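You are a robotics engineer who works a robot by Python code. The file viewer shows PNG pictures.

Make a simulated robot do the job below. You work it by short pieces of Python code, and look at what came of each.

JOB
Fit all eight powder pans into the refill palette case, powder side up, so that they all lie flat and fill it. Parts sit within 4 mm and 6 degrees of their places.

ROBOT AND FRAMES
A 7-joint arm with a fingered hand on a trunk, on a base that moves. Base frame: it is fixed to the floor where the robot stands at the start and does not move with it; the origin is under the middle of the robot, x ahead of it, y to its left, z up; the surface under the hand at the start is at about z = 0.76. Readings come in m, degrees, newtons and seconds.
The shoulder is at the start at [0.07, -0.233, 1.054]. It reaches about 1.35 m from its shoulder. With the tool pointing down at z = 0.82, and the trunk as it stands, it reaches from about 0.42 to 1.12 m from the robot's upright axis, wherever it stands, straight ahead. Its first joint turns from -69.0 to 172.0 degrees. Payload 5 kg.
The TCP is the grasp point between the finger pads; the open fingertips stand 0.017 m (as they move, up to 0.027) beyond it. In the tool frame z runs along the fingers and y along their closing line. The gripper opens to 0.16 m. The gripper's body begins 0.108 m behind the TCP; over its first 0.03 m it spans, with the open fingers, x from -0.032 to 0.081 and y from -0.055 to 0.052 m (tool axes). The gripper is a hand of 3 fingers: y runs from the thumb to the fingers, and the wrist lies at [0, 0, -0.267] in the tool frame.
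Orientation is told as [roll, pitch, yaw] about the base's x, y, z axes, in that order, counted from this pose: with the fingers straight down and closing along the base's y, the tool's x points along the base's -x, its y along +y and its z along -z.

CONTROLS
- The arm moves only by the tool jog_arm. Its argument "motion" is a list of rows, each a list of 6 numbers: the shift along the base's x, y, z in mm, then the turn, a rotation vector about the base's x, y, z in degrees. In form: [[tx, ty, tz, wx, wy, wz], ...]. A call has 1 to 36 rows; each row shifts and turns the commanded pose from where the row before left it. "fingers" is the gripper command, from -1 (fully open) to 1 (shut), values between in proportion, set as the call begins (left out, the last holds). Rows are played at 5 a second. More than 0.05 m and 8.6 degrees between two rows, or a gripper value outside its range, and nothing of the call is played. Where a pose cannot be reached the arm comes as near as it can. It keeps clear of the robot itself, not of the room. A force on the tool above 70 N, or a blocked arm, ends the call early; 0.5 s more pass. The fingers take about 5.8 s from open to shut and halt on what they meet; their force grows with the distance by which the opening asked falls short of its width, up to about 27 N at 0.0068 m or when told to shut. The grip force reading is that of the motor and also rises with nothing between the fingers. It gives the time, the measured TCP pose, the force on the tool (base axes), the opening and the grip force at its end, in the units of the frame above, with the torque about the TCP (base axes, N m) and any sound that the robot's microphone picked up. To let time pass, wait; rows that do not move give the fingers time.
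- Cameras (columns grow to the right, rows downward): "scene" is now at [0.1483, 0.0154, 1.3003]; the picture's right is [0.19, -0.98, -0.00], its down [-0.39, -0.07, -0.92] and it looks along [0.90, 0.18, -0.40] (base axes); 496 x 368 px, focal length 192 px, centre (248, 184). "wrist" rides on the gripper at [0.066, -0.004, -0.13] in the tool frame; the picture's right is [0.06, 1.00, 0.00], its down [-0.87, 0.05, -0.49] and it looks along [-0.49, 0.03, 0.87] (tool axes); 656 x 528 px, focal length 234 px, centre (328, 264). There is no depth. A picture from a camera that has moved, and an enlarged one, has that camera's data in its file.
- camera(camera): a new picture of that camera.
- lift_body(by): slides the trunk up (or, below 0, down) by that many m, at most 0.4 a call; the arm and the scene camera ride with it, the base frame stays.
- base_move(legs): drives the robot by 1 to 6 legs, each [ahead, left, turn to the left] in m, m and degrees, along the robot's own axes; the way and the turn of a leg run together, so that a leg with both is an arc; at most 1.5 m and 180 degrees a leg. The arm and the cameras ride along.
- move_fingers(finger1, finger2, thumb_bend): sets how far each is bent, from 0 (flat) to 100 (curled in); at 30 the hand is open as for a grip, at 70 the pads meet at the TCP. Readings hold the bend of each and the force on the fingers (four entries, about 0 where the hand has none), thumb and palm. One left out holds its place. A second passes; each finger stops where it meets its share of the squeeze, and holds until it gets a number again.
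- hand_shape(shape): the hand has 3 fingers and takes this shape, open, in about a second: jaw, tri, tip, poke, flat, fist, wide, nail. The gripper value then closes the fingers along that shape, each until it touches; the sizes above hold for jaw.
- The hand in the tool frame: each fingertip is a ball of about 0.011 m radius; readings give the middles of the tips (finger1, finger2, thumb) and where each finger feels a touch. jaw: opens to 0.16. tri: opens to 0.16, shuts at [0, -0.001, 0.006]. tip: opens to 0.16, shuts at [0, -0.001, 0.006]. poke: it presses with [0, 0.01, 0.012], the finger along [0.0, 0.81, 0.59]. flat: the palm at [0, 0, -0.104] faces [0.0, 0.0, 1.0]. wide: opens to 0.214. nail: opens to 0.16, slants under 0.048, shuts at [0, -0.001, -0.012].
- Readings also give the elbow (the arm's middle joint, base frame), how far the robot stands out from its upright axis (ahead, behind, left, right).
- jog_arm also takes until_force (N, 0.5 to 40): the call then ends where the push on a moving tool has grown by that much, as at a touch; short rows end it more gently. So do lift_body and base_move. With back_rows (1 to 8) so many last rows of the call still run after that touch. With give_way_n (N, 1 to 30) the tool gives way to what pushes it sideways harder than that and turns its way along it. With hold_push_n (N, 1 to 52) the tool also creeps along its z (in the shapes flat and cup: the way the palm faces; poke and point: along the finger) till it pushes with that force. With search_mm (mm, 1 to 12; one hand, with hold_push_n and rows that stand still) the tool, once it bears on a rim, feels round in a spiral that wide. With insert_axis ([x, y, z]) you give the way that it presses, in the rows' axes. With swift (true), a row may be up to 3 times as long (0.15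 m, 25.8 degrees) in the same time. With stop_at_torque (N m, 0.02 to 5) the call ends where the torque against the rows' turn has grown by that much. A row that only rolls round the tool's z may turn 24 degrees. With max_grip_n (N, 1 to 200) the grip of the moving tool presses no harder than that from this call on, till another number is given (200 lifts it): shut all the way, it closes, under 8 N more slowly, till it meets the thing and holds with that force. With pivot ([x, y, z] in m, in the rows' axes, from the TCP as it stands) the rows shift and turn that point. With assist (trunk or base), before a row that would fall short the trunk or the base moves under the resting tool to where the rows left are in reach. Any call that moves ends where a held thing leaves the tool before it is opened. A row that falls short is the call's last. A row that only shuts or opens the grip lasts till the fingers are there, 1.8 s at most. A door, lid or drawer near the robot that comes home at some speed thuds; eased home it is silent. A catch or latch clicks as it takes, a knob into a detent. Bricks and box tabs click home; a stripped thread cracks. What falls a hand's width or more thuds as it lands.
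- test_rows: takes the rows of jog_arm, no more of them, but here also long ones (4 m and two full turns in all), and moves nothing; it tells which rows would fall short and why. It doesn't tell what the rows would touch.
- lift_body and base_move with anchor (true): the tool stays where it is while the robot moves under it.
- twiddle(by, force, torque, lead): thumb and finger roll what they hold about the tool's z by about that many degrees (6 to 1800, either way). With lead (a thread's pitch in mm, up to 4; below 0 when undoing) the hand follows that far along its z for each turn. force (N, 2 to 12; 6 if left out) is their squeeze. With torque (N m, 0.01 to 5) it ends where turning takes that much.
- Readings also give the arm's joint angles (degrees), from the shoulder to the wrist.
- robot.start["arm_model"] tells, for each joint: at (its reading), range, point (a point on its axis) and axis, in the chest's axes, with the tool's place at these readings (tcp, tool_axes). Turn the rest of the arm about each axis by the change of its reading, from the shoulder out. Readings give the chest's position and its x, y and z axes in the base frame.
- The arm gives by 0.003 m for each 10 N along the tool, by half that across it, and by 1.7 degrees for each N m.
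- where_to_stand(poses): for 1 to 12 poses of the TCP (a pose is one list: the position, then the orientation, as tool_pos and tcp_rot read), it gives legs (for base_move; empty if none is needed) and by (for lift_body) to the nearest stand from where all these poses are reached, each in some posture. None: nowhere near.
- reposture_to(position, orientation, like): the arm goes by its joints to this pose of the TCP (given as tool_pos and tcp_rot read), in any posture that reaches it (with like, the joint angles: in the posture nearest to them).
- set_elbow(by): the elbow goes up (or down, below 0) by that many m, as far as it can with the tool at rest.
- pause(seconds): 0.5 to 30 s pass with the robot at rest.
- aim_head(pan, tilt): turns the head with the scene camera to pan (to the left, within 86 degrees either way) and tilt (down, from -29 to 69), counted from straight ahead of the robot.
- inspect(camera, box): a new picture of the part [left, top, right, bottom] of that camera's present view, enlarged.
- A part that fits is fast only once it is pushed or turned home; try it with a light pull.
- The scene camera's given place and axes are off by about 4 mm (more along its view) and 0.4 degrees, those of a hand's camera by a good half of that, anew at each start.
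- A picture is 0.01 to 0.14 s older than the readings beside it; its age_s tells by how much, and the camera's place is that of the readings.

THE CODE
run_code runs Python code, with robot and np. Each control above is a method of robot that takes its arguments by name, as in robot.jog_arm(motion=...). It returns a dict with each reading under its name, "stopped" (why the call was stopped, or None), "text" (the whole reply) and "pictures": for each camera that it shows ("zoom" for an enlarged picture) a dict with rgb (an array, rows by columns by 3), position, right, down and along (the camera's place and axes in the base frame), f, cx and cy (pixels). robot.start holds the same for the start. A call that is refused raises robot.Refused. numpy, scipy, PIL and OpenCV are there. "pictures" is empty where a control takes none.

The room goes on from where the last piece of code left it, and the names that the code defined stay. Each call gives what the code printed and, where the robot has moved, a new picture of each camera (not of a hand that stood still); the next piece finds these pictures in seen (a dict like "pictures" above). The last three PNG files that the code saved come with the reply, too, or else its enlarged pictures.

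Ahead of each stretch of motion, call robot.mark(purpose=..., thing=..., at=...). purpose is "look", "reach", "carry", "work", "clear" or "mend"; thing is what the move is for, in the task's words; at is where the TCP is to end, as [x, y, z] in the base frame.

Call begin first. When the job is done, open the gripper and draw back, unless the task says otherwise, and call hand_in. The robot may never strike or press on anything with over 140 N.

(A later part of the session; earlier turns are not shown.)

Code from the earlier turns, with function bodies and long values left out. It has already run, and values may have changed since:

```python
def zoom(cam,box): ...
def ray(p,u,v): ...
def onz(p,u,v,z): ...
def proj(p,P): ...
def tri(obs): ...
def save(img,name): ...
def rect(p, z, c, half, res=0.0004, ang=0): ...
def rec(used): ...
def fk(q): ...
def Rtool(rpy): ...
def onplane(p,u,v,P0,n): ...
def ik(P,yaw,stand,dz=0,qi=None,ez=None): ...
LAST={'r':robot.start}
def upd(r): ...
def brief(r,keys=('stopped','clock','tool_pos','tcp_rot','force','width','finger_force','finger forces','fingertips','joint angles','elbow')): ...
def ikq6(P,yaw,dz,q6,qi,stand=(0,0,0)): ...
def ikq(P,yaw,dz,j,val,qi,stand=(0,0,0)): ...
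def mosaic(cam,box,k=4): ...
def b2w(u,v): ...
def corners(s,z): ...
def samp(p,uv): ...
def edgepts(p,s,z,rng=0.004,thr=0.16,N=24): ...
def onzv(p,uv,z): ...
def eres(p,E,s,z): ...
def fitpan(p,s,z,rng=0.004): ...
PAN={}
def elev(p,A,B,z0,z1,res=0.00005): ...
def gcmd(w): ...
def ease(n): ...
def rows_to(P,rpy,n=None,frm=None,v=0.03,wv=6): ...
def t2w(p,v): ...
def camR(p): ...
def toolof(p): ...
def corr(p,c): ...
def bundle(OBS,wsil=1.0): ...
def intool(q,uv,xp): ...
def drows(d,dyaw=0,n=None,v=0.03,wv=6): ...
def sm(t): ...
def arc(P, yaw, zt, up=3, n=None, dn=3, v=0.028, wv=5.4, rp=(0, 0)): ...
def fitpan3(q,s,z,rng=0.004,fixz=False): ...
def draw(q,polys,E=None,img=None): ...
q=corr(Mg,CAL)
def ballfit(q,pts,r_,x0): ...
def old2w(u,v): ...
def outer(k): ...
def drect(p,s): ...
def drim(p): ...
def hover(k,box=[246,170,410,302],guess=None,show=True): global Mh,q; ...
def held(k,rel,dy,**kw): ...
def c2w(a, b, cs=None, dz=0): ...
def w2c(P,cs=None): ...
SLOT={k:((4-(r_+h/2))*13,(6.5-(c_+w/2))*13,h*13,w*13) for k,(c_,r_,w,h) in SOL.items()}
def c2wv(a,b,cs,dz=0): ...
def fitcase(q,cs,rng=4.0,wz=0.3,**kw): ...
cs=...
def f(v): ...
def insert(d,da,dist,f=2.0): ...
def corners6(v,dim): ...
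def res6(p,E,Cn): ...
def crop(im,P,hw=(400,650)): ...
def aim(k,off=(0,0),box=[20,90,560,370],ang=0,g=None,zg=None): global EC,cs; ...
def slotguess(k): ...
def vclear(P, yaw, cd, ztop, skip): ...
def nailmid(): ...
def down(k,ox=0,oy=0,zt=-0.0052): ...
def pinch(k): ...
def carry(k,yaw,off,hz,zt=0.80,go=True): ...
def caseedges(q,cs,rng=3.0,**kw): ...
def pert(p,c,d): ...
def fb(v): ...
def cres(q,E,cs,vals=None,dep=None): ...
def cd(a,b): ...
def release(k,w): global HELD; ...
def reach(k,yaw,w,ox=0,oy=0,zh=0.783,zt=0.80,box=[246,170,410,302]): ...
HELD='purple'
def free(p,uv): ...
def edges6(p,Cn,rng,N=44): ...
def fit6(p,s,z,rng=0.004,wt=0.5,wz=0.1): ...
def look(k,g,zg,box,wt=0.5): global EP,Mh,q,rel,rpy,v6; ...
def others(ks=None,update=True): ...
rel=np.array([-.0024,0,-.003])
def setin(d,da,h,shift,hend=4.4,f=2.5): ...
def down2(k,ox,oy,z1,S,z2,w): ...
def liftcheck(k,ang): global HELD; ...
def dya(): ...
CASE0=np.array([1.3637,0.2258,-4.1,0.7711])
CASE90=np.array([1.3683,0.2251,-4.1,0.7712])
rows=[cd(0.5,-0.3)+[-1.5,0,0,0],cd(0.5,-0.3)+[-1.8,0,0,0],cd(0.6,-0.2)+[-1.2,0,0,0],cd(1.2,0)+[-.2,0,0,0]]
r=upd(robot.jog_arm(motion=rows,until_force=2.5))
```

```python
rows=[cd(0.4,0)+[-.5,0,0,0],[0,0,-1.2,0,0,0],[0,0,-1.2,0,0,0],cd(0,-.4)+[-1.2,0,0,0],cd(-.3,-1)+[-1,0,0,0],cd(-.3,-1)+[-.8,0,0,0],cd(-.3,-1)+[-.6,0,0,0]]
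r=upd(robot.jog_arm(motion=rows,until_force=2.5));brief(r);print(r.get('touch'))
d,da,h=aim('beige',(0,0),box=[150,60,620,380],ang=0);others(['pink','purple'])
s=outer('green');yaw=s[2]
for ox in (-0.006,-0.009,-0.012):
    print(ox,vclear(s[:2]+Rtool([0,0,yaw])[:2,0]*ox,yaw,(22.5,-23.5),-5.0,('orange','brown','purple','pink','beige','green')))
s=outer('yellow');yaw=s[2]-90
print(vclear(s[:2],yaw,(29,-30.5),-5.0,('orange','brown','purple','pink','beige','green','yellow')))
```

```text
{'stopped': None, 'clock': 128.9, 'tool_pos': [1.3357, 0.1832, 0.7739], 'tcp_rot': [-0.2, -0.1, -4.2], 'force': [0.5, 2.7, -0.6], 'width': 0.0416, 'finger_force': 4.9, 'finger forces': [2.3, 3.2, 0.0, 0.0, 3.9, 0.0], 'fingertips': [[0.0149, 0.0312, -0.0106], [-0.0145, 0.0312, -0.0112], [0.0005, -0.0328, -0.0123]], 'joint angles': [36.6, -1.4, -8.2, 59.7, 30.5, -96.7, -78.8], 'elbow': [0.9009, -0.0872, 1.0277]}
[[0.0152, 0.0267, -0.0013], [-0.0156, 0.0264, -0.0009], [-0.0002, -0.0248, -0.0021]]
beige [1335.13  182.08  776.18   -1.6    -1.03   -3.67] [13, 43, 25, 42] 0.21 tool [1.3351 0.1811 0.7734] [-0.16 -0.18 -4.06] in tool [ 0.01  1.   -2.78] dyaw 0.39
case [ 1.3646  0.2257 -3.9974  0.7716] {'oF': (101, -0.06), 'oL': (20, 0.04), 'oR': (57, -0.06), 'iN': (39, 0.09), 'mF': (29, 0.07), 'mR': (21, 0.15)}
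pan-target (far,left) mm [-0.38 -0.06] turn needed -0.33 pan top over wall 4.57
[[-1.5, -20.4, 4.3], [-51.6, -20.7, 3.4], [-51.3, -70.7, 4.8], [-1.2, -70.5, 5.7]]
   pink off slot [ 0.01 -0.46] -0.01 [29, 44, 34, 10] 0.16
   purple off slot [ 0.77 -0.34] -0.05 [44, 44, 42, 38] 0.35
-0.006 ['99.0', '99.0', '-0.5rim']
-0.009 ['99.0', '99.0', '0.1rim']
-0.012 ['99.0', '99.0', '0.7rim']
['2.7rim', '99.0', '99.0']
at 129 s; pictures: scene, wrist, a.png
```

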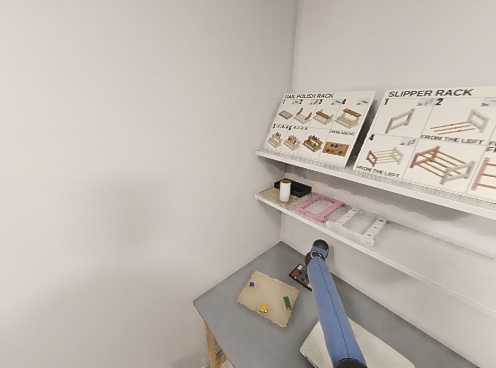

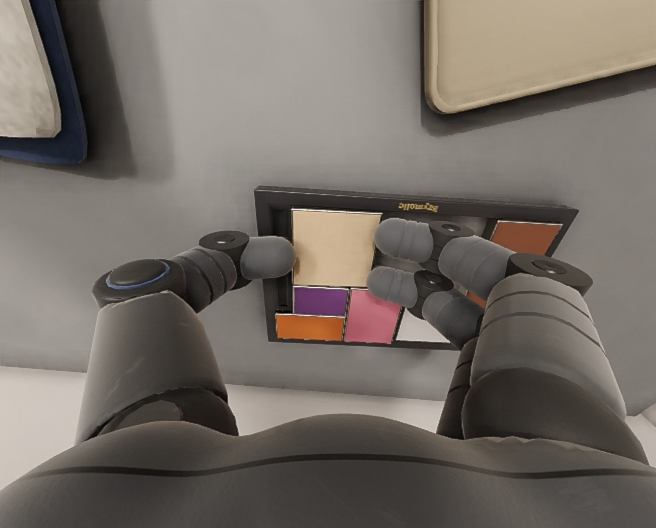

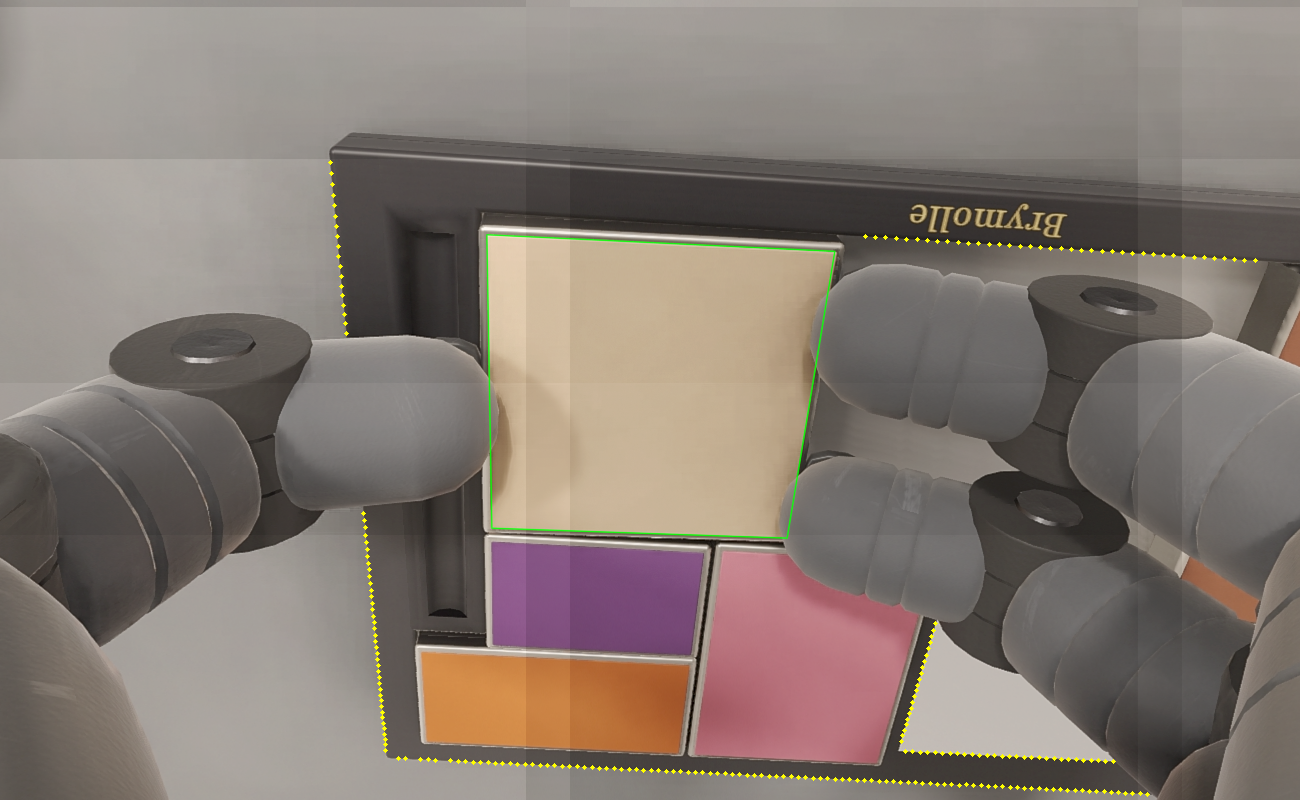

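```python
if release('beige',0.048) and reach('green',PAN['green'][2],0.024,ox=-0.010,oy=0.0005,box=[246,150,410,282]):
    save(draw(q,[(corners6(v6,PAN['green'][3:]),(0,255,0))],EP),'b.png')
    if np.hypot(rel[0]-0.010,rel[1])<0.005 and 0.008<rel[2]<0.015 and LAST['r']['width']>0.022 and down('green',ox=-0.010,oy=0.0008,zt=-0.0048): pinch('green')
```

```text
{'stopped': None, 'clock': 129.8, 'tool_pos': [1.3367, 0.1806, 0.7734], 'tcp_rot': [-0.2, -0.1, -4.2], 'force': [-0.1, -0.3, 0.0], 'width': 0.0485, 'finger_force': 0.0, 'finger forces': [0.1, 0.0, 0.0, 0.0, 0.1, 0.0], 'fingertips': [[0.0144, 0.036, -0.0121], [-0.0149, 0.0354, -0.0123], [0.0002, -0.0359, -0.0135]], 'joint angles': [36.6, -1.4, -8.2, 59.7, 30.5, -96.8, -78.8], 'elbow': [0.9006, -0.0879, 1.0252]}
{'stopped': None, 'clock': 132.7, 'tool_pos': [1.1675, 0.2507, 0.7839], 'tcp_rot': [-0.1, -0.2, 44.9], 'force': [0.2, 0.2, 0.3], 'width': 0.0235, 'finger_force': 0.1, 'finger forces': [0.1, 0.0, 0.1, 0.0, 0.0, 0.1], 'fingertips': [[0.0149, 0.0219, -0.0122], [-0.0152, 0.0227, -0.0125], [0.0001, -0.0246, -0.0127]], 'joint angles': [25.2, -3.6, -17.6, 79.2, 15.9, -104.4, -103.1], 'elbow': [0.8037, -0.1105, 0.9616]}
green [1161.79  239.22  772.4    -0.02    0.15   45.31] [43, 41, 39, 40] 0.22 tool [1.1689 0.2478 0.7837] [-0.14 -0.22 45.15] in tool [11.15 -1.03 11.3 ] dyaw 0.15
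down [-0.0009 -0.0005 -0.0163] 0.15092452071233708
{'stopped': None, 'clock': 133.9, 'tool_pos': [1.1674, 0.2502, 0.7676], 'tcp_rot': [0.0, 0.0, 45.3], 'force': [-0.4, -0.3, -0.3], 'width': 0.0235, 'finger_force': 0.0, 'finger forces': [0.0, 0.0, 0.0, 0.0, 0.1, 0.0], 'fingertips': [[0.0149, 0.0219, -0.0122], [-0.0152, 0.0227, -0.0125], [0.0001, -0.0246, -0.0127]], 'joint angles': [24.8, -4.0, -16.9, 77.7, 15.4, -102.8, -103.4], 'elbow': [0.7992, -0.1115, 0.963]}
None
green [1163.08  240.9   770.71   -0.19    2.77   45.43] [32, 44, 30, 41] 0.47 tool [1.1685 0.2486 0.7658] [ 0.01  0.03 45.31] in tool [ 9.26 -1.55 -4.94] dyaw 0.12
{'stopped': None, 'clock': 134.8, 'tool_pos': [1.1666, 0.2501, 0.7681], 'tcp_rot': [0.1, -0.1, 45.3], 'force': [0.2, 0.0, 1.1], 'width': 0.0181, 'finger_force': 5.5, 'finger forces': [1.6, 2.9, 0.1, 0.0, 3.7, 0.1], 'fingertips': [[0.0153, 0.0189, -0.0118], [-0.0146, 0.0191, -0.0113], [0.0008, -0.0211, -0.0129]], 'joint angles': [24.8, -4.0, -16.9, 77.8, 15.4, -102.8, -103.4], 'elbow': [0.7992, -0.1115, 0.963]}
[[0.0146, 0.0117, -0.0024], [-0.0157, 0.012, -0.0044], [0.0005, -0.0125, -0.0033]] [-0.12, 0.48, 1.14]
green [1160.45  241.92  771.92   -0.53    3.33   45.78] [22, 44, 24, 37] 0.46 tool [1.1667 0.2487 0.7681] [ 0.04 -0.04 45.36] in tool [ 9.22 -0.3  -3.87] dyaw 0.43
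at 135 s; pictures: scene, wrist, b.png, a.png
```

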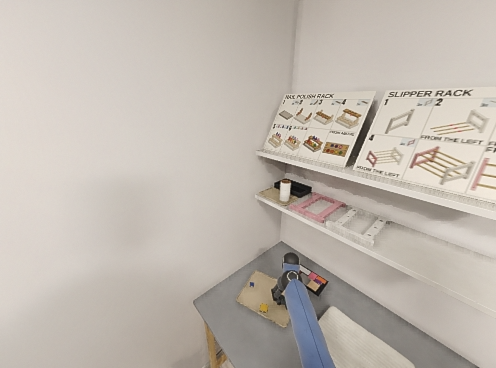

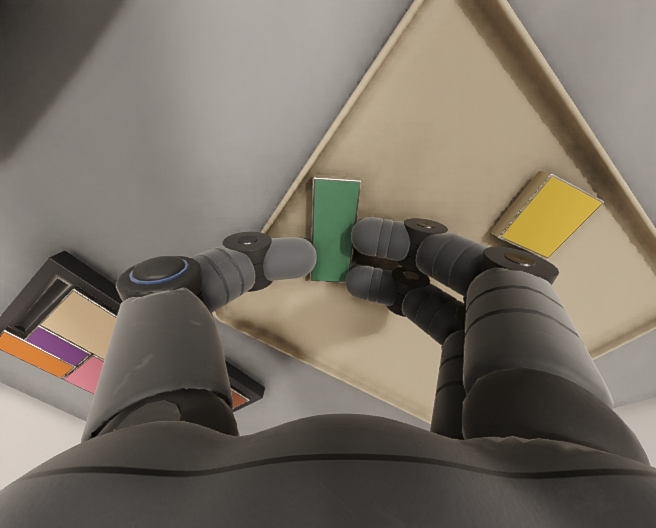

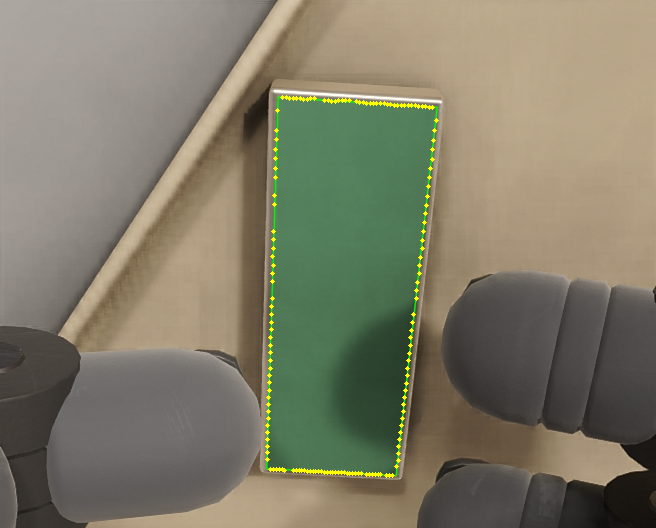

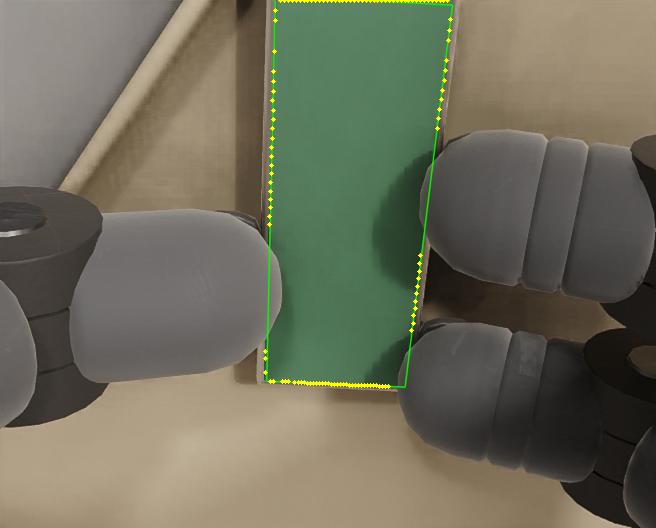

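```python
def liftcheck(k,ang,box=[246,170,410,302]):
    global HELD
    HELD=k
    robot.mark(purpose='carry',thing=k+' powder pan',at=[*c2w(*SLOT[k][:2])[:2].tolist(),0.772])
    r=upd(robot.jog_arm(motion=drows([0,0,0.007],0,n=2)));brief(r);print(r.get('touch'))
    look(k,ang,None,box);save(draw(q,[(corners6(v6,PAN[k][3:]),(0,255,0))],EP),'b.png')
    ff=r['finger forces']
    return r['stopped'] is None and min(ff[0],ff[1])>1.0 and rel[2]<-0.002 and max(abs(v6[3:5]))<4
rel=np.array([0.0108,-0.0004,-0.004]);look('green',0,None,[246,170,410,302],wt=5)
if liftcheck('green',0):
    CASE=CASE90
    if carry('green',CASE[2]+90-dya(),(2.5,0),16.5):
        d,da,h=aim('green',(2.5,0),box=[60,60,520,400],ang=0);others()
```

```text
green [1159.31  240.64  772.65   -0.06    0.1    45.32] [24, 28, 23, 37] 0.25 tool [1.1667 0.2487 0.7681] [ 0.04 -0.04 45.36] in tool [10.93 -0.39 -4.6 ] dyaw -0.04
{'stopped': None, 'clock': 135.5, 'tool_pos': [1.1654, 0.2503, 0.776], 'tcp_rot': [0.0, -0.2, 45.3], 'force': [0.1, -0.5, -0.3], 'width': 0.018, 'finger_force': 5.6, 'finger forces': [2.1, 1.7, 0.1, 0.1, 3.6, 0.0], 'fingertips': [[0.0153, 0.0189, -0.0118], [-0.0146, 0.0191, -0.0113], [0.0008, -0.0211, -0.0129]], 'joint angles': [24.8, -3.9, -17.1, 78.6, 15.4, -103.5, -103.2], 'elbow': [0.7973, -0.1096, 0.9632]}
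[[0.0131, 0.012, -0.0032], [-0.0155, 0.012, -0.003], [0.0012, -0.0128, -0.0015]]
green [1159.07  240.64  779.81   -2.01    0.88   45.33] [24, 24, 24, 36] 0.24 tool [1.1666 0.2485 0.7751] [ 0.02 -0.17 45.4 ] in tool [10.9  -0.14 -4.75] dyaw -0.07
to [1.3334 0.2516 0.7842]
every row is in reach
fingertips at the last pose, as now bent (base frame): [[1.315, 0.239, 0.797], [1.317, 0.269, 0.797], [1.355, 0.251, 0.798]]
{'stopped': None, 'clock': 138.3, 'tool_pos': [1.3347, 0.2528, 0.783], 'tcp_rot': [0.2, -0.1, 85.9], 'force': [-0.8, 0.7, -0.1], 'width': 0.018, 'finger_force': 5.6, 'finger forces': [2.3, 1.7, 0.1, 0.1, 3.6, 0.0], 'fingertips': [[0.0153, 0.0189, -0.0118], [-0.0146, 0.0191, -0.0113], [0.0008, -0.0211, -0.0129]], 'joint angles': [40.5, -3.8, -3.4, 53.8, -8.6, -94.4, -132.4], 'elbow': [0.9123, -0.056, 1.0501]}
[[0.0138, 0.0113, -0.003], [-0.0159, 0.0115, -0.0036], [0.0013, -0.0136, -0.002]] [0.4236, -0.1177, 1.4536]
green [1336.95  240.63  786.84   -2.28    0.31   86.01] [21, 44, 29, 40] 0.16 tool [1.3376 0.2513 0.7829] [ 0.17 -0.04 86.  ] in tool [10.71 -0.09 -3.99] dyaw 0.01
case [ 1.3692  0.2246 -4.0841  0.7713] {'oF': (27, -0.04), 'oN': (35, -0.06), 'oL': (77, -0.03), 'mF': (17, 0.08), 'mN': (12, 0.25), 'mL': (20, 0.07), 'mR': (17, 0.09)}
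pan-target (far,left) mm [3.22 0.64] turn needed -0.1 pan top over wall 15.54
[[-45.4, 45.2, 14.9], [-45.3, -17.9, 15.2], [-21.2, -17.9, 16.2], [-21.3, 45.2, 15.8]]
   brown off slot [-0.33  0.3 ] -0.23 [37, 22, 0, 26] 0.25
   orange off slot [ 0.14 -0.42] -0.01 [27, 0, 25, 44] 0.01
   purple off slot [ 0.79 -0.47] 0.02 [39, 0, 37, 44] 0.24
   pink off slot [ 0.2  -0.54] -0.1 [44, 44, 44, 44] 0.2
   beige off slot [-0.48 -0.48] -0.1 [44, 39, 0, 41] 0.19
at 138 s; pictures: scene, wrist, b.png, a.png
```

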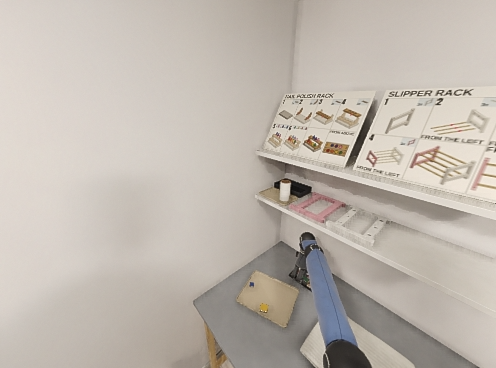

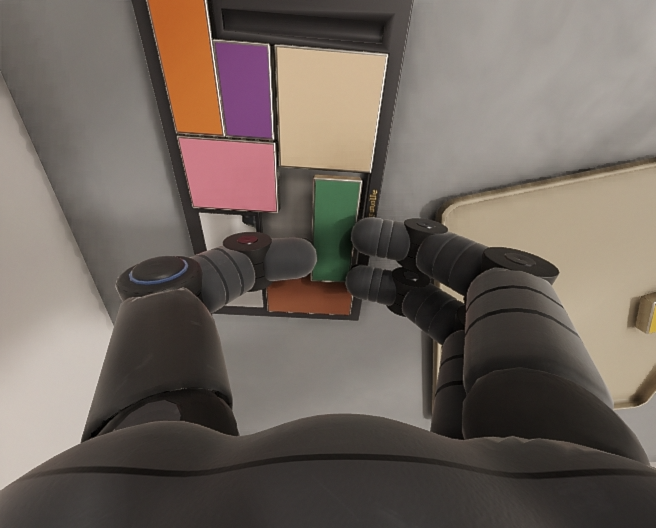

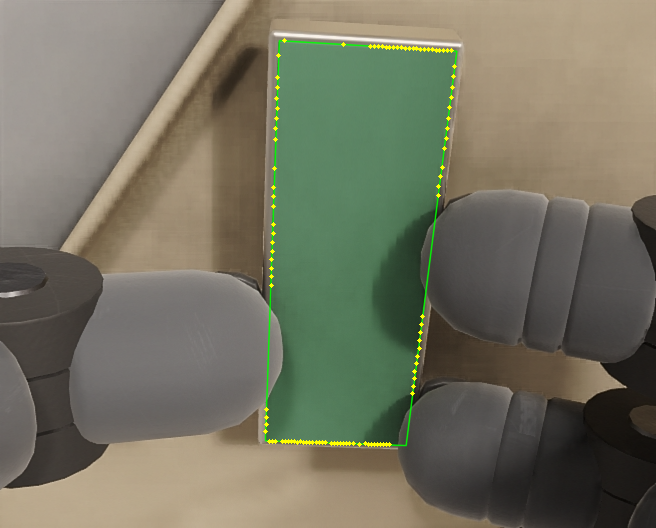

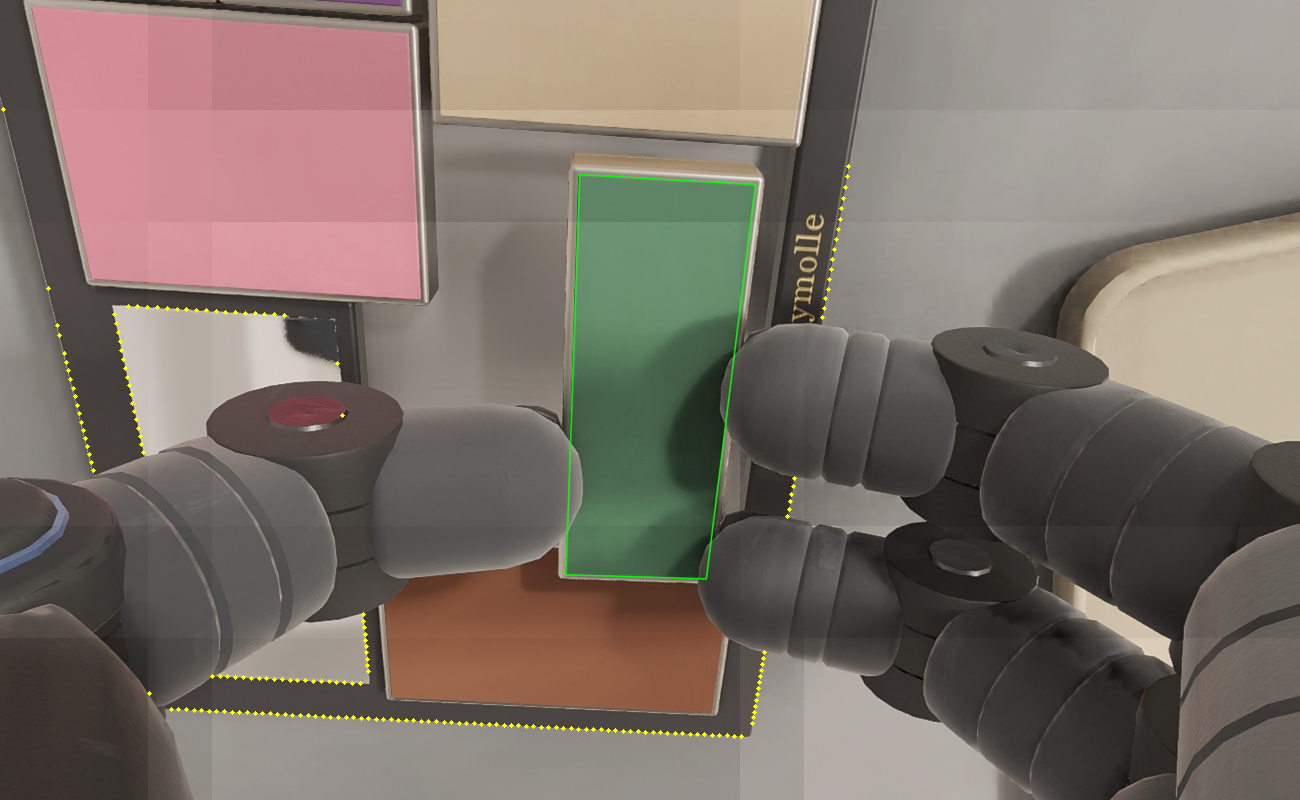

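```python
r=upd(robot.jog_arm(motion=[cd(-1.9,-0.45)+[-.6,0,0,0],cd(-1.9,-0.45)+[-.6,0,0,0]]));brief(r)
d,da,h=aim('green',(0,-0.1),box=[60,60,520,400],ang=0)
o=w2c(v6[:2]/1000,cs)-SLOT['green'][:2]
if abs(o[1]+0.1)<0.7 and o[0]>1.2:
    r=setin(np.array(cd(0,-(o[1]+0.1)))/1000,0,h,(-o[0]-0.8,0),hend=4.6)
    d,da,h=aim('green',(0,0),box=[60,60,520,400],ang=0);others()
```

```text
{'stopped': None, 'clock': 139.0, 'tool_pos': [1.3312, 0.2527, 0.7834], 'tcp_rot': [0.1, -0.1, 85.9], 'force': [0.2, 0.0, -0.1], 'width': 0.018, 'finger_force': 5.3, 'finger forces': [1.6, 2.0, 0.1, 0.0, 3.3, 0.0], 'fingertips': [[0.0153, 0.0189, -0.0118], [-0.0146, 0.0191, -0.0113], [0.0008, -0.0211, -0.0129]], 'joint angles': [40.1, -3.9, -3.5, 54.6, -8.6, -94.6, -132.2], 'elbow': [0.911, -0.0574, 1.0496]}
green [1332.6   241.67  786.41   -2.73    0.03   85.77] [19, 44, 29, 40] 0.16 tool [1.3333 0.2523 0.7826] [ 0.12 -0.09 85.88] in tool [10.67 -0.09 -3.81] dyaw -0.11
case [ 1.3681  0.2255 -4.1853  0.7713] {'oF': (70, -0.02), 'oN': (32, -0.07), 'oL': (75, -0.04), 'mF': (18, 0.09), 'mN': (12, 0.36), 'mL': (18, 0.05), 'mR': (19, 0.12)}
pan-target (far,left) mm [2.42 0.6 ] turn needed 0.05 pan top over wall 15.12
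[[-48.6, 45.1, 14.5], [-48.6, -18.0, 14.6], [-24.6, -18.1, 15.7], [-24.5, 45.0, 15.7]]
{'stopped': None, 'clock': 141.1, 'tool_pos': [1.3282, 0.2519, 0.7731], 'tcp_rot': [0.1, -0.1, 85.9], 'force': [1.6, 0.5, 0.1], 'width': 0.0174, 'finger_force': 5.2, 'finger forces': [1.4, 2.1, 0.1, 0.1, 4.4, 0.0], 'fingertips': [[0.0153, 0.0189, -0.0118], [-0.0149, 0.0188, -0.0121], [0.0008, -0.0211, -0.0129]], 'joint angles': [39.6, -3.8, -3.7, 54.2, -8.8, -93.8, -132.0], 'elbow': [0.9072, -0.0602, 1.0475]}
[[0.0147, 0.0119, -0.0013], [-0.0156, 0.012, -0.0021], [0.0013, -0.0123, -0.0021]]
green [1329.8   240.43  775.62   -3.38   -0.42   85.93] [24, 44, 29, 40] 0.18 tool [1.3303 0.2512 0.772 ] [ 0.08 -0.03 85.94] in tool [10.74 -0.28 -3.61] dyaw -0.01
case [ 1.3687  0.2254 -3.95    0.7716] {'oF': (64, -0.02), 'oN': (25, -0.08), 'oL': (68, -0.03), 'mF': (16, 0.09), 'mN': (16, 0.16), 'mL': (18, 0.05), 'mR': (20, 0.07)}
pan-target (far,left) mm [-0.82 -0.66] turn needed 0.12 pan top over wall 4.04
[[-51.8, 43.9, 3.6], [-51.9, -19.2, 3.1], [-27.9, -19.2, 4.5], [-27.7, 43.9, 5.0]]
   brown off slot [-0.26  0.23] -0.09 [34, 40, 24, 32] 0.17
   orange off slot [ 0.11 -0.47] -0.01 [26, 0, 24, 44] 0.01
   purple off slot [ 0.71 -0.51] -0.02 [37, 0, 35, 44] 0.01
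   pink off slot [ 0.03 -0.64] -0.17 [44, 44, 44, 44] 0.18
   beige off slot [-0.6  -0.49] -0.1 [44, 42, 0, 39] 0.21
at 141 s; pictures: scene, wrist, a.png
```

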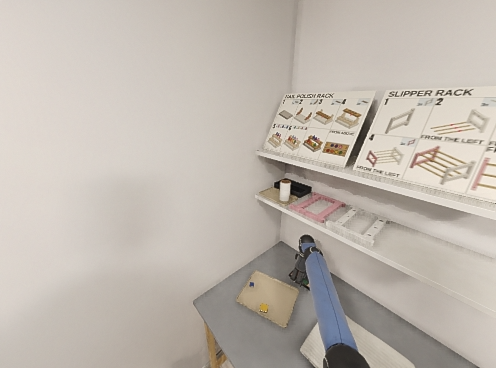

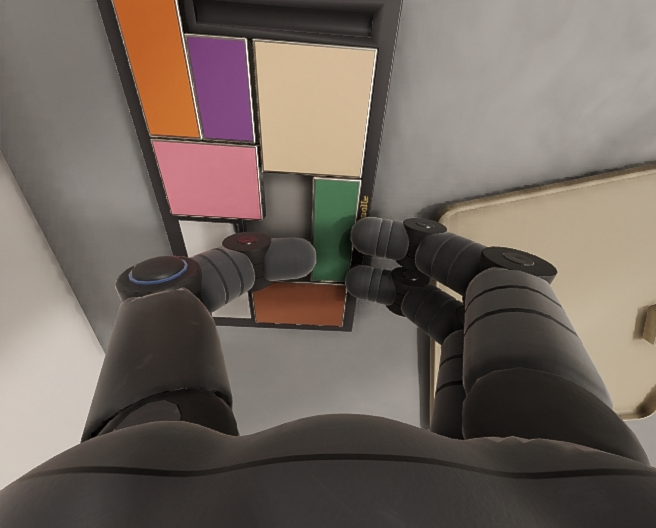

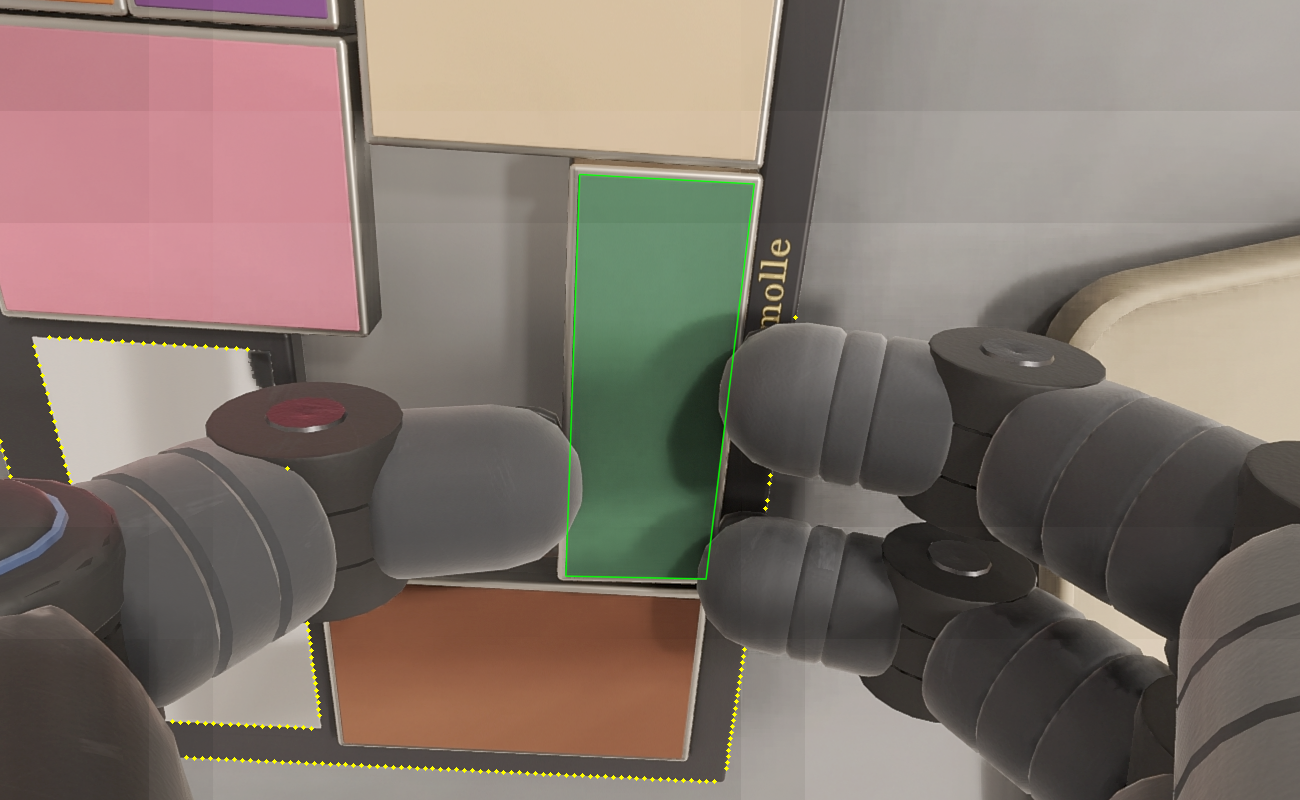

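```python
if release('green',0.028) and reach('yellow',PAN['yellow'][2]-90,0.038):
    save(draw(q,[(corners6(v6,PAN['yellow'][3:]),(0,255,0))],EP),'b.png')
    if np.hypot(rel[0],rel[1])<0.005 and 0.008<rel[2]<0.015 and LAST['r']['width']>0.034 and down('yellow',zt=-0.005): pinch('yellow')
```

```text
{'stopped': None, 'clock': 142.3, 'tool_pos': [1.3276, 0.2521, 0.7715], 'tcp_rot': [0.1, -0.1, 85.9], 'force': [0.2, -0.4, 0.8], 'width': 0.0268, 'finger_force': 0.0, 'finger forces': [0.1, 0.2, 0.0, 0.1, 0.0, 0.0], 'fingertips': [[0.0153, 0.0247, -0.0119], [-0.0147, 0.0256, -0.0112], [-0.0001, -0.0262, -0.0126]], 'joint angles': [39.6, -3.8, -3.7, 54.1, -8.8, -93.7, -131.9], 'elbow': [0.9072, -0.0602, 1.0475]}
{'stopped': None, 'clock': 145.5, 'tool_pos': [1.0617, 0.3162, 0.7857], 'tcp_rot': [-0.1, -0.1, 26.8], 'force': [-0.5, 0.1, -0.9], 'width': 0.0349, 'finger_force': 0.0, 'finger forces': [0.0, 0.0, 0.1, 0.1, 0.0, 0.0], 'fingertips': [[0.0148, 0.0291, -0.0105], [-0.0152, 0.0295, -0.0109], [-0.0008, -0.0302, -0.0127]], 'joint angles': [23.7, -5.0, -30.2, 82.0, 27.0, -106.4, -83.2], 'elbow': [0.7781, -0.1031, 0.9597]}
yellow [1060.15  312.38  771.79   -0.01    0.09  116.63] [41, 44, 44, 44] 0.12 tool [1.0603 0.314  0.785 ] [-0.12 -0.05 26.84] in tool [ 0.9  -1.3  13.25] dyaw -0.21
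down [-0.0001 -0.0018 -0.0183] -0.20993908314318332
{'stopped': None, 'clock': 146.8, 'tool_pos': [1.0616, 0.3145, 0.7663], 'tcp_rot': [-0.1, -0.1, 26.8], 'force': [-0.2, -0.3, 0.1], 'width': 0.0349, 'finger_force': 0.0, 'finger forces': [0.0, 0.0, 0.1, 0.0, 0.0, 0.1], 'fingertips': [[0.0148, 0.0291, -0.0105], [-0.0152, 0.0295, -0.0109], [-0.0008, -0.0302, -0.0127]], 'joint angles': [22.8, -5.3, -29.4, 80.7, 26.6, -104.5, -83.6], 'elbow': [0.7704, -0.1047, 0.9499]}
None
yellow [1061.36  313.25  771.95   -0.07    0.06  116.74] [41, 44, 44, 22] 0.15 tool [1.0618 0.312  0.7663] [-0.09 -0.03 26.96] in tool [-0.14  1.29 -5.62] dyaw -0.22
{'stopped': None, 'clock': 147.7, 'tool_pos': [1.0636, 0.3136, 0.7689], 'tcp_rot': [0.0, -0.1, 26.8], 'force': [-0.5, 0.0, 1.0], 'width': 0.0311, 'finger_force': 5.3, 'finger forces': [1.8, 1.7, 0.0, 0.0, 3.1, 0.1], 'fingertips': [[0.0152, 0.0265, -0.0116], [-0.0146, 0.0258, -0.0121], [0.0005, -0.0269, -0.013]], 'joint angles': [22.9, -5.3, -29.3, 80.8, 26.6, -104.5, -83.6], 'elbow': [0.7733, -0.1028, 0.9517]}
[[0.0151, 0.0194, -0.0049], [-0.0151, 0.0186, -0.006], [0.0017, -0.0195, -0.0033]] [0.06, 0.03, 1.26]
yellow [1061.56  312.63  771.44   -0.07    0.02  116.94] [38, 17, 42, 18] 0.18 tool [1.0614 0.3126 0.7667] [-0.04 -0.11 26.82] in tool [-0.17 -0.01 -4.71] dyaw 0.12
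at 148 s; pictures: scene, wrist, b.png, a.png
```

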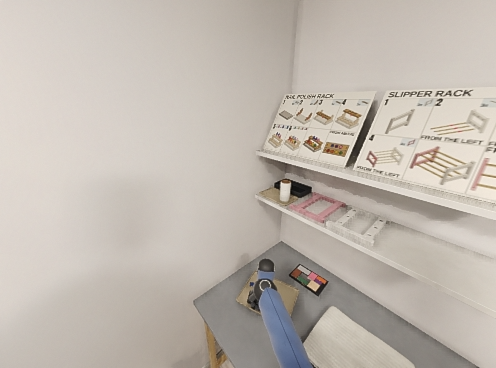

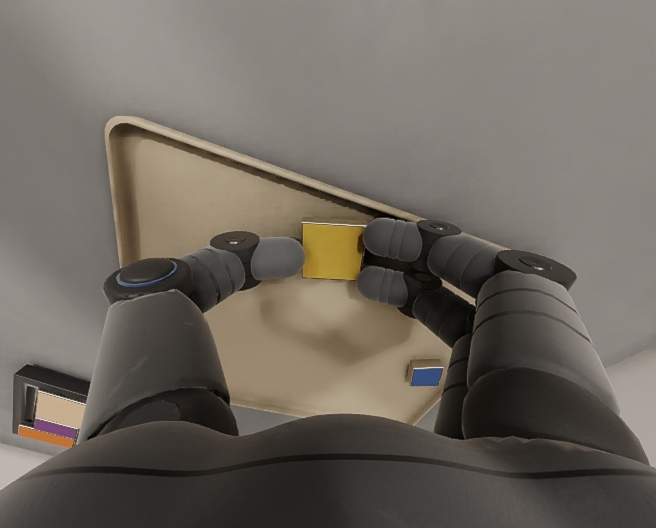

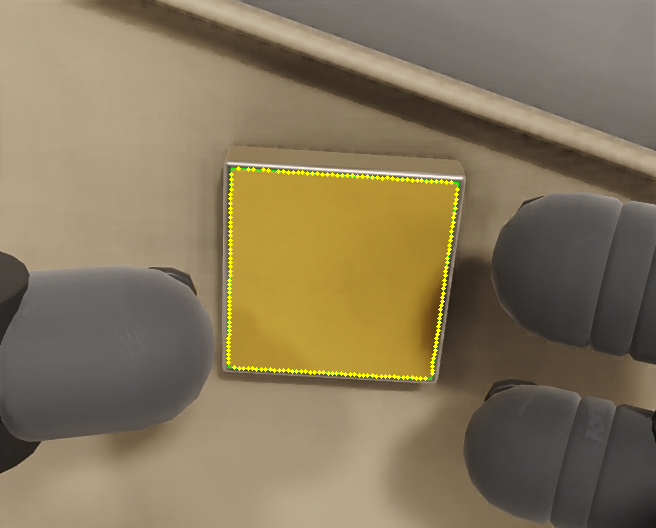

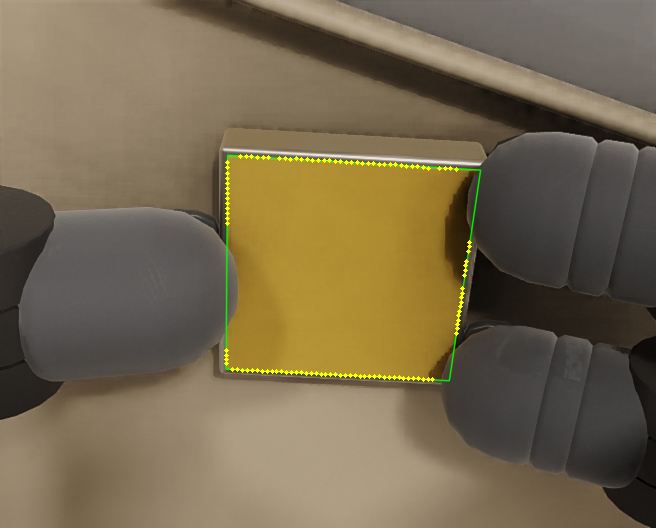

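```python
if liftcheck('yellow',90):
    CASE=np.array([1.3648,0.2256,-4.08,0.7714])
    if carry('yellow',CASE[2]-dya(),(-0.3,0),17.5):
        d,da,h=aim('yellow',(-0.5,-0.2),box=[60,90,520,380],ang=90);others()
```

```text
{'stopped': None, 'clock': 148.4, 'tool_pos': [1.0608, 0.3116, 0.7753], 'tcp_rot': [-0.1, -0.2, 26.8], 'force': [-1.4, 0.2, -0.4], 'width': 0.0306, 'finger_force': 4.7, 'finger forces': [1.6, 1.4, 0.1, 0.0, 2.9, 0.0], 'fingertips': [[0.0152, 0.0265, -0.0116], [-0.0146, 0.0258, -0.0121], [0.0005, -0.0269, -0.013]], 'joint angles': [23.0, -5.1, -29.7, 81.5, 26.6, -105.2, -83.3], 'elbow': [0.7738, -0.1046, 0.9544]}
[[0.0135, 0.0194, -0.0023], [-0.0137, 0.02, -0.0018], [0.0003, -0.0191, -0.0015]]
yellow [1060.96  314.16  776.94   -0.37    1.65  116.75] [37, 20, 42, 19] 0.19 tool [1.061  0.3135 0.773 ] [ 0.   -0.25 26.92] in tool [-0.27  0.61 -3.96] dyaw -0.17
to [1.3596 0.2514 0.7854]
every row is in reach
fingertips at the last pose, as now bent (base frame): [[1.348, 0.279, 0.798], [1.378, 0.277, 0.798], [1.359, 0.225, 0.799]]
{'stopped': None, 'clock': 152.4, 'tool_pos': [1.3604, 0.2532, 0.7857], 'tcp_rot': [-0.2, 0.1, -3.9], 'force': [-0.1, -0.3, 0.2], 'width': 0.0306, 'finger_force': 5.6, 'finger forces': [1.5, 1.4, 0.0, 0.0, 2.7, 0.0], 'fingertips': [[0.0152, 0.0265, -0.0116], [-0.0146, 0.0258, -0.0121], [0.0005, -0.0269, -0.013]], 'joint angles': [45.4, -5.7, -6.6, 45.1, 31.4, -90.7, -79.0], 'elbow': [0.9283, -0.0222, 1.088]}
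[[0.0144, 0.0204, -0.0023], [-0.0144, 0.0195, -0.0023], [0.0001, -0.0193, -0.0016]] [0.4234, -0.1181, 1.4544]
yellow [1360.21  251.65  787.55   -0.36    1.05   86.53] [40, 19, 41, 18] 0.18 tool [1.3595 0.251  0.7842] [-0.21 -0.11 -3.82] in tool [-0.67  0.66 -3.34] dyaw 0.35
case [ 1.364   0.225  -4.0211  0.7711] {'oF': (98, -0.04), 'oL': (29, 0.07), 'oR': (48, -0.01), 'mF': (47, 0.09), 'mR': (15, 0.04)}
pan-target (far,left) mm [1.3  0.52] turn needed -0.55 pan top over wall 16.45
[[-24.4, 44.7, 16.0], [-24.1, 7.6, 16.7], [13.0, 8.0, 16.9], [12.7, 45.0, 16.2]]
   brown off slot [-0.27  0.19] 0.02 [17, 44, 19, 11] 0.28
   orange off slot [ 0.15 -0.37] 0.09 [0, 0, 19, 28] 0.02
   purple off slot [ 1.01 -0.28] -0.68 [6, 13, 0, 4] 0.17
   pink off slot [ 0.17 -0.45] 0.0 [4, 44, 28, 0] 0.1
   beige off slot [-0.51 -0.32] -0.02 [39, 44, 44, 15] 0.19
   green off slot [-0.34 -0.72] -0.04 [44, 44, 44, 44] 0.41
at 152 s; pictures: scene, wrist, b.png, a.png
```

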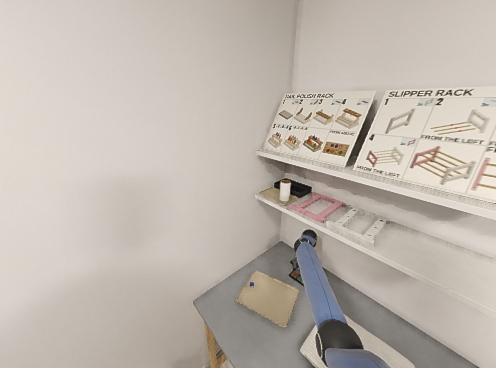

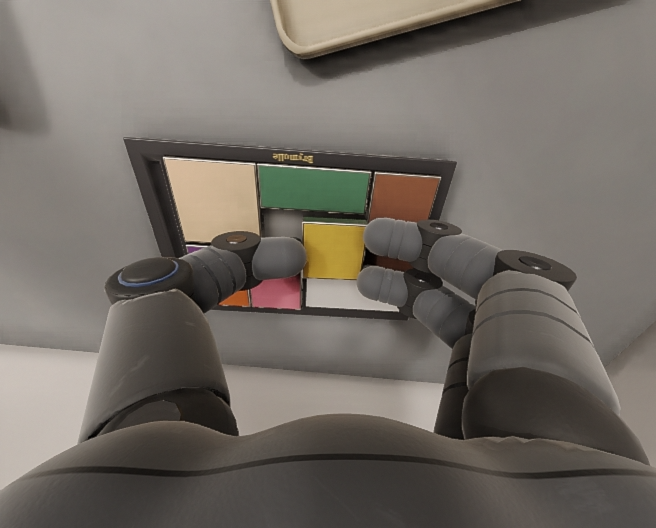

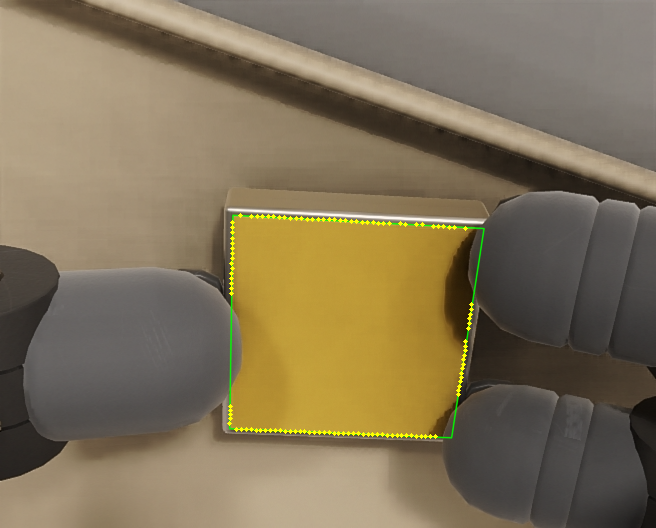

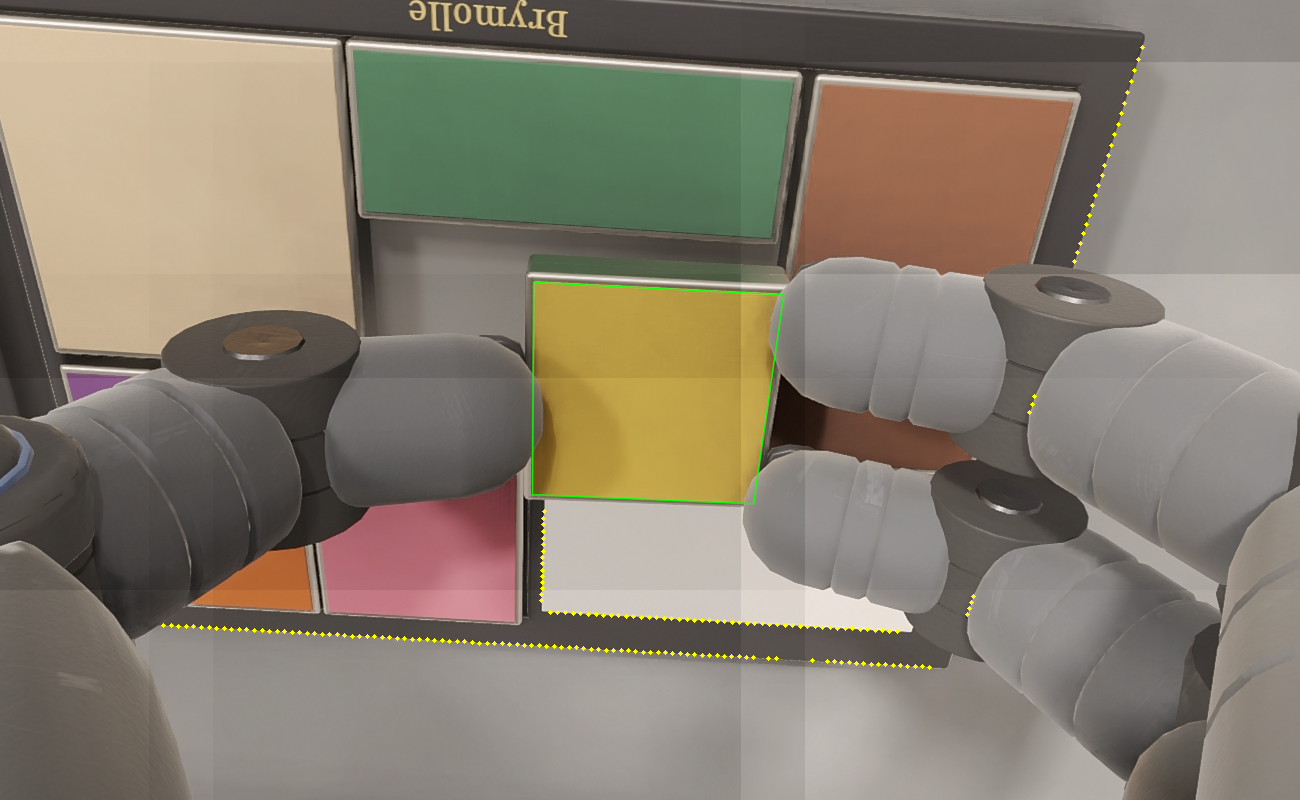

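```python
rows=[cd(-0.4,-0.3)+[-1.2,0,0,-0.3],cd(-0.4,-0.2)+[-1.4,0,0,-0.25],cd(-0.3,0)+[-1.5,0,0,0],cd(-0.6,0)+[-1.2,0,0,0]]
r=upd(robot.jog_arm(motion=rows,until_force=2.5));brief(r);print(r.get('touch'))
d,da,h=aim('yellow',(-0.8,0),box=[60,90,520,380],ang=90)
o=w2c(v6[:2]/1000,cs)-SLOT['yellow'][:2]
if r['stopped'] is None and -1.5<o[0]<-0.3 and abs(o[1])<1.1 and max(abs(v6[3:5]))<2.5:
    dn=h*1000-6.0
    r=upd(robot.jog_arm(motion=[[d[0]*1000,d[1]*1000,-0.6,0,0,0]]+[[0,0,-(dn-0.6)/4,0,0,0]]*4,until_force=2.0));brief(r);print(r.get('touch'))
    d,da,h=aim('yellow',(0,0),box=[60,90,520,380],ang=90);others()
```

```text
{'stopped': None, 'clock': 153.6, 'tool_pos': [1.3613, 0.2515, 0.7796], 'tcp_rot': [-0.1, 0.1, -4.3], 'force': [0.0, -0.4, -0.3], 'width': 0.0306, 'finger_force': 5.1, 'finger forces': [1.6, 1.3, 0.0, 0.0, 2.7, 0.0], 'fingertips': [[0.0152, 0.0265, -0.0116], [-0.0146, 0.0258, -0.0121], [0.0005, -0.0269, -0.013]], 'joint angles': [45.2, -5.8, -6.2, 44.8, 31.4, -90.2, -78.7], 'elbow': [0.9253, -0.0246, 1.0899]}
[[0.014, 0.0197, -0.0031], [-0.015, 0.0204, -0.0014], [0.0002, -0.0195, -0.0017]]
yellow [1358.6   250.55  782.1    -0.25    1.05   86.13] [37, 18, 41, 17] 0.17 tool [1.3579 0.2499 0.7788] [-0.25  0.07 -4.22] in tool [-0.67  0.66 -3.29] dyaw 0.36
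case [ 1.3633  0.2253 -3.886   0.7711] {'oF': (105, -0.04), 'oL': (27, -0.05), 'oR': (45, -0.02), 'mF': (47, 0.09), 'mR': (18, 0.1)}
pan-target (far,left) mm [ 0.87 -1.12] turn needed -0.02 pan top over wall 10.96
[[-25.0, 43.4, 10.5], [-25.0, 6.3, 11.2], [12.1, 6.3, 11.4], [12.1, 43.4, 10.7]]
at 154 s; pictures: scene, wrist, a.png
```

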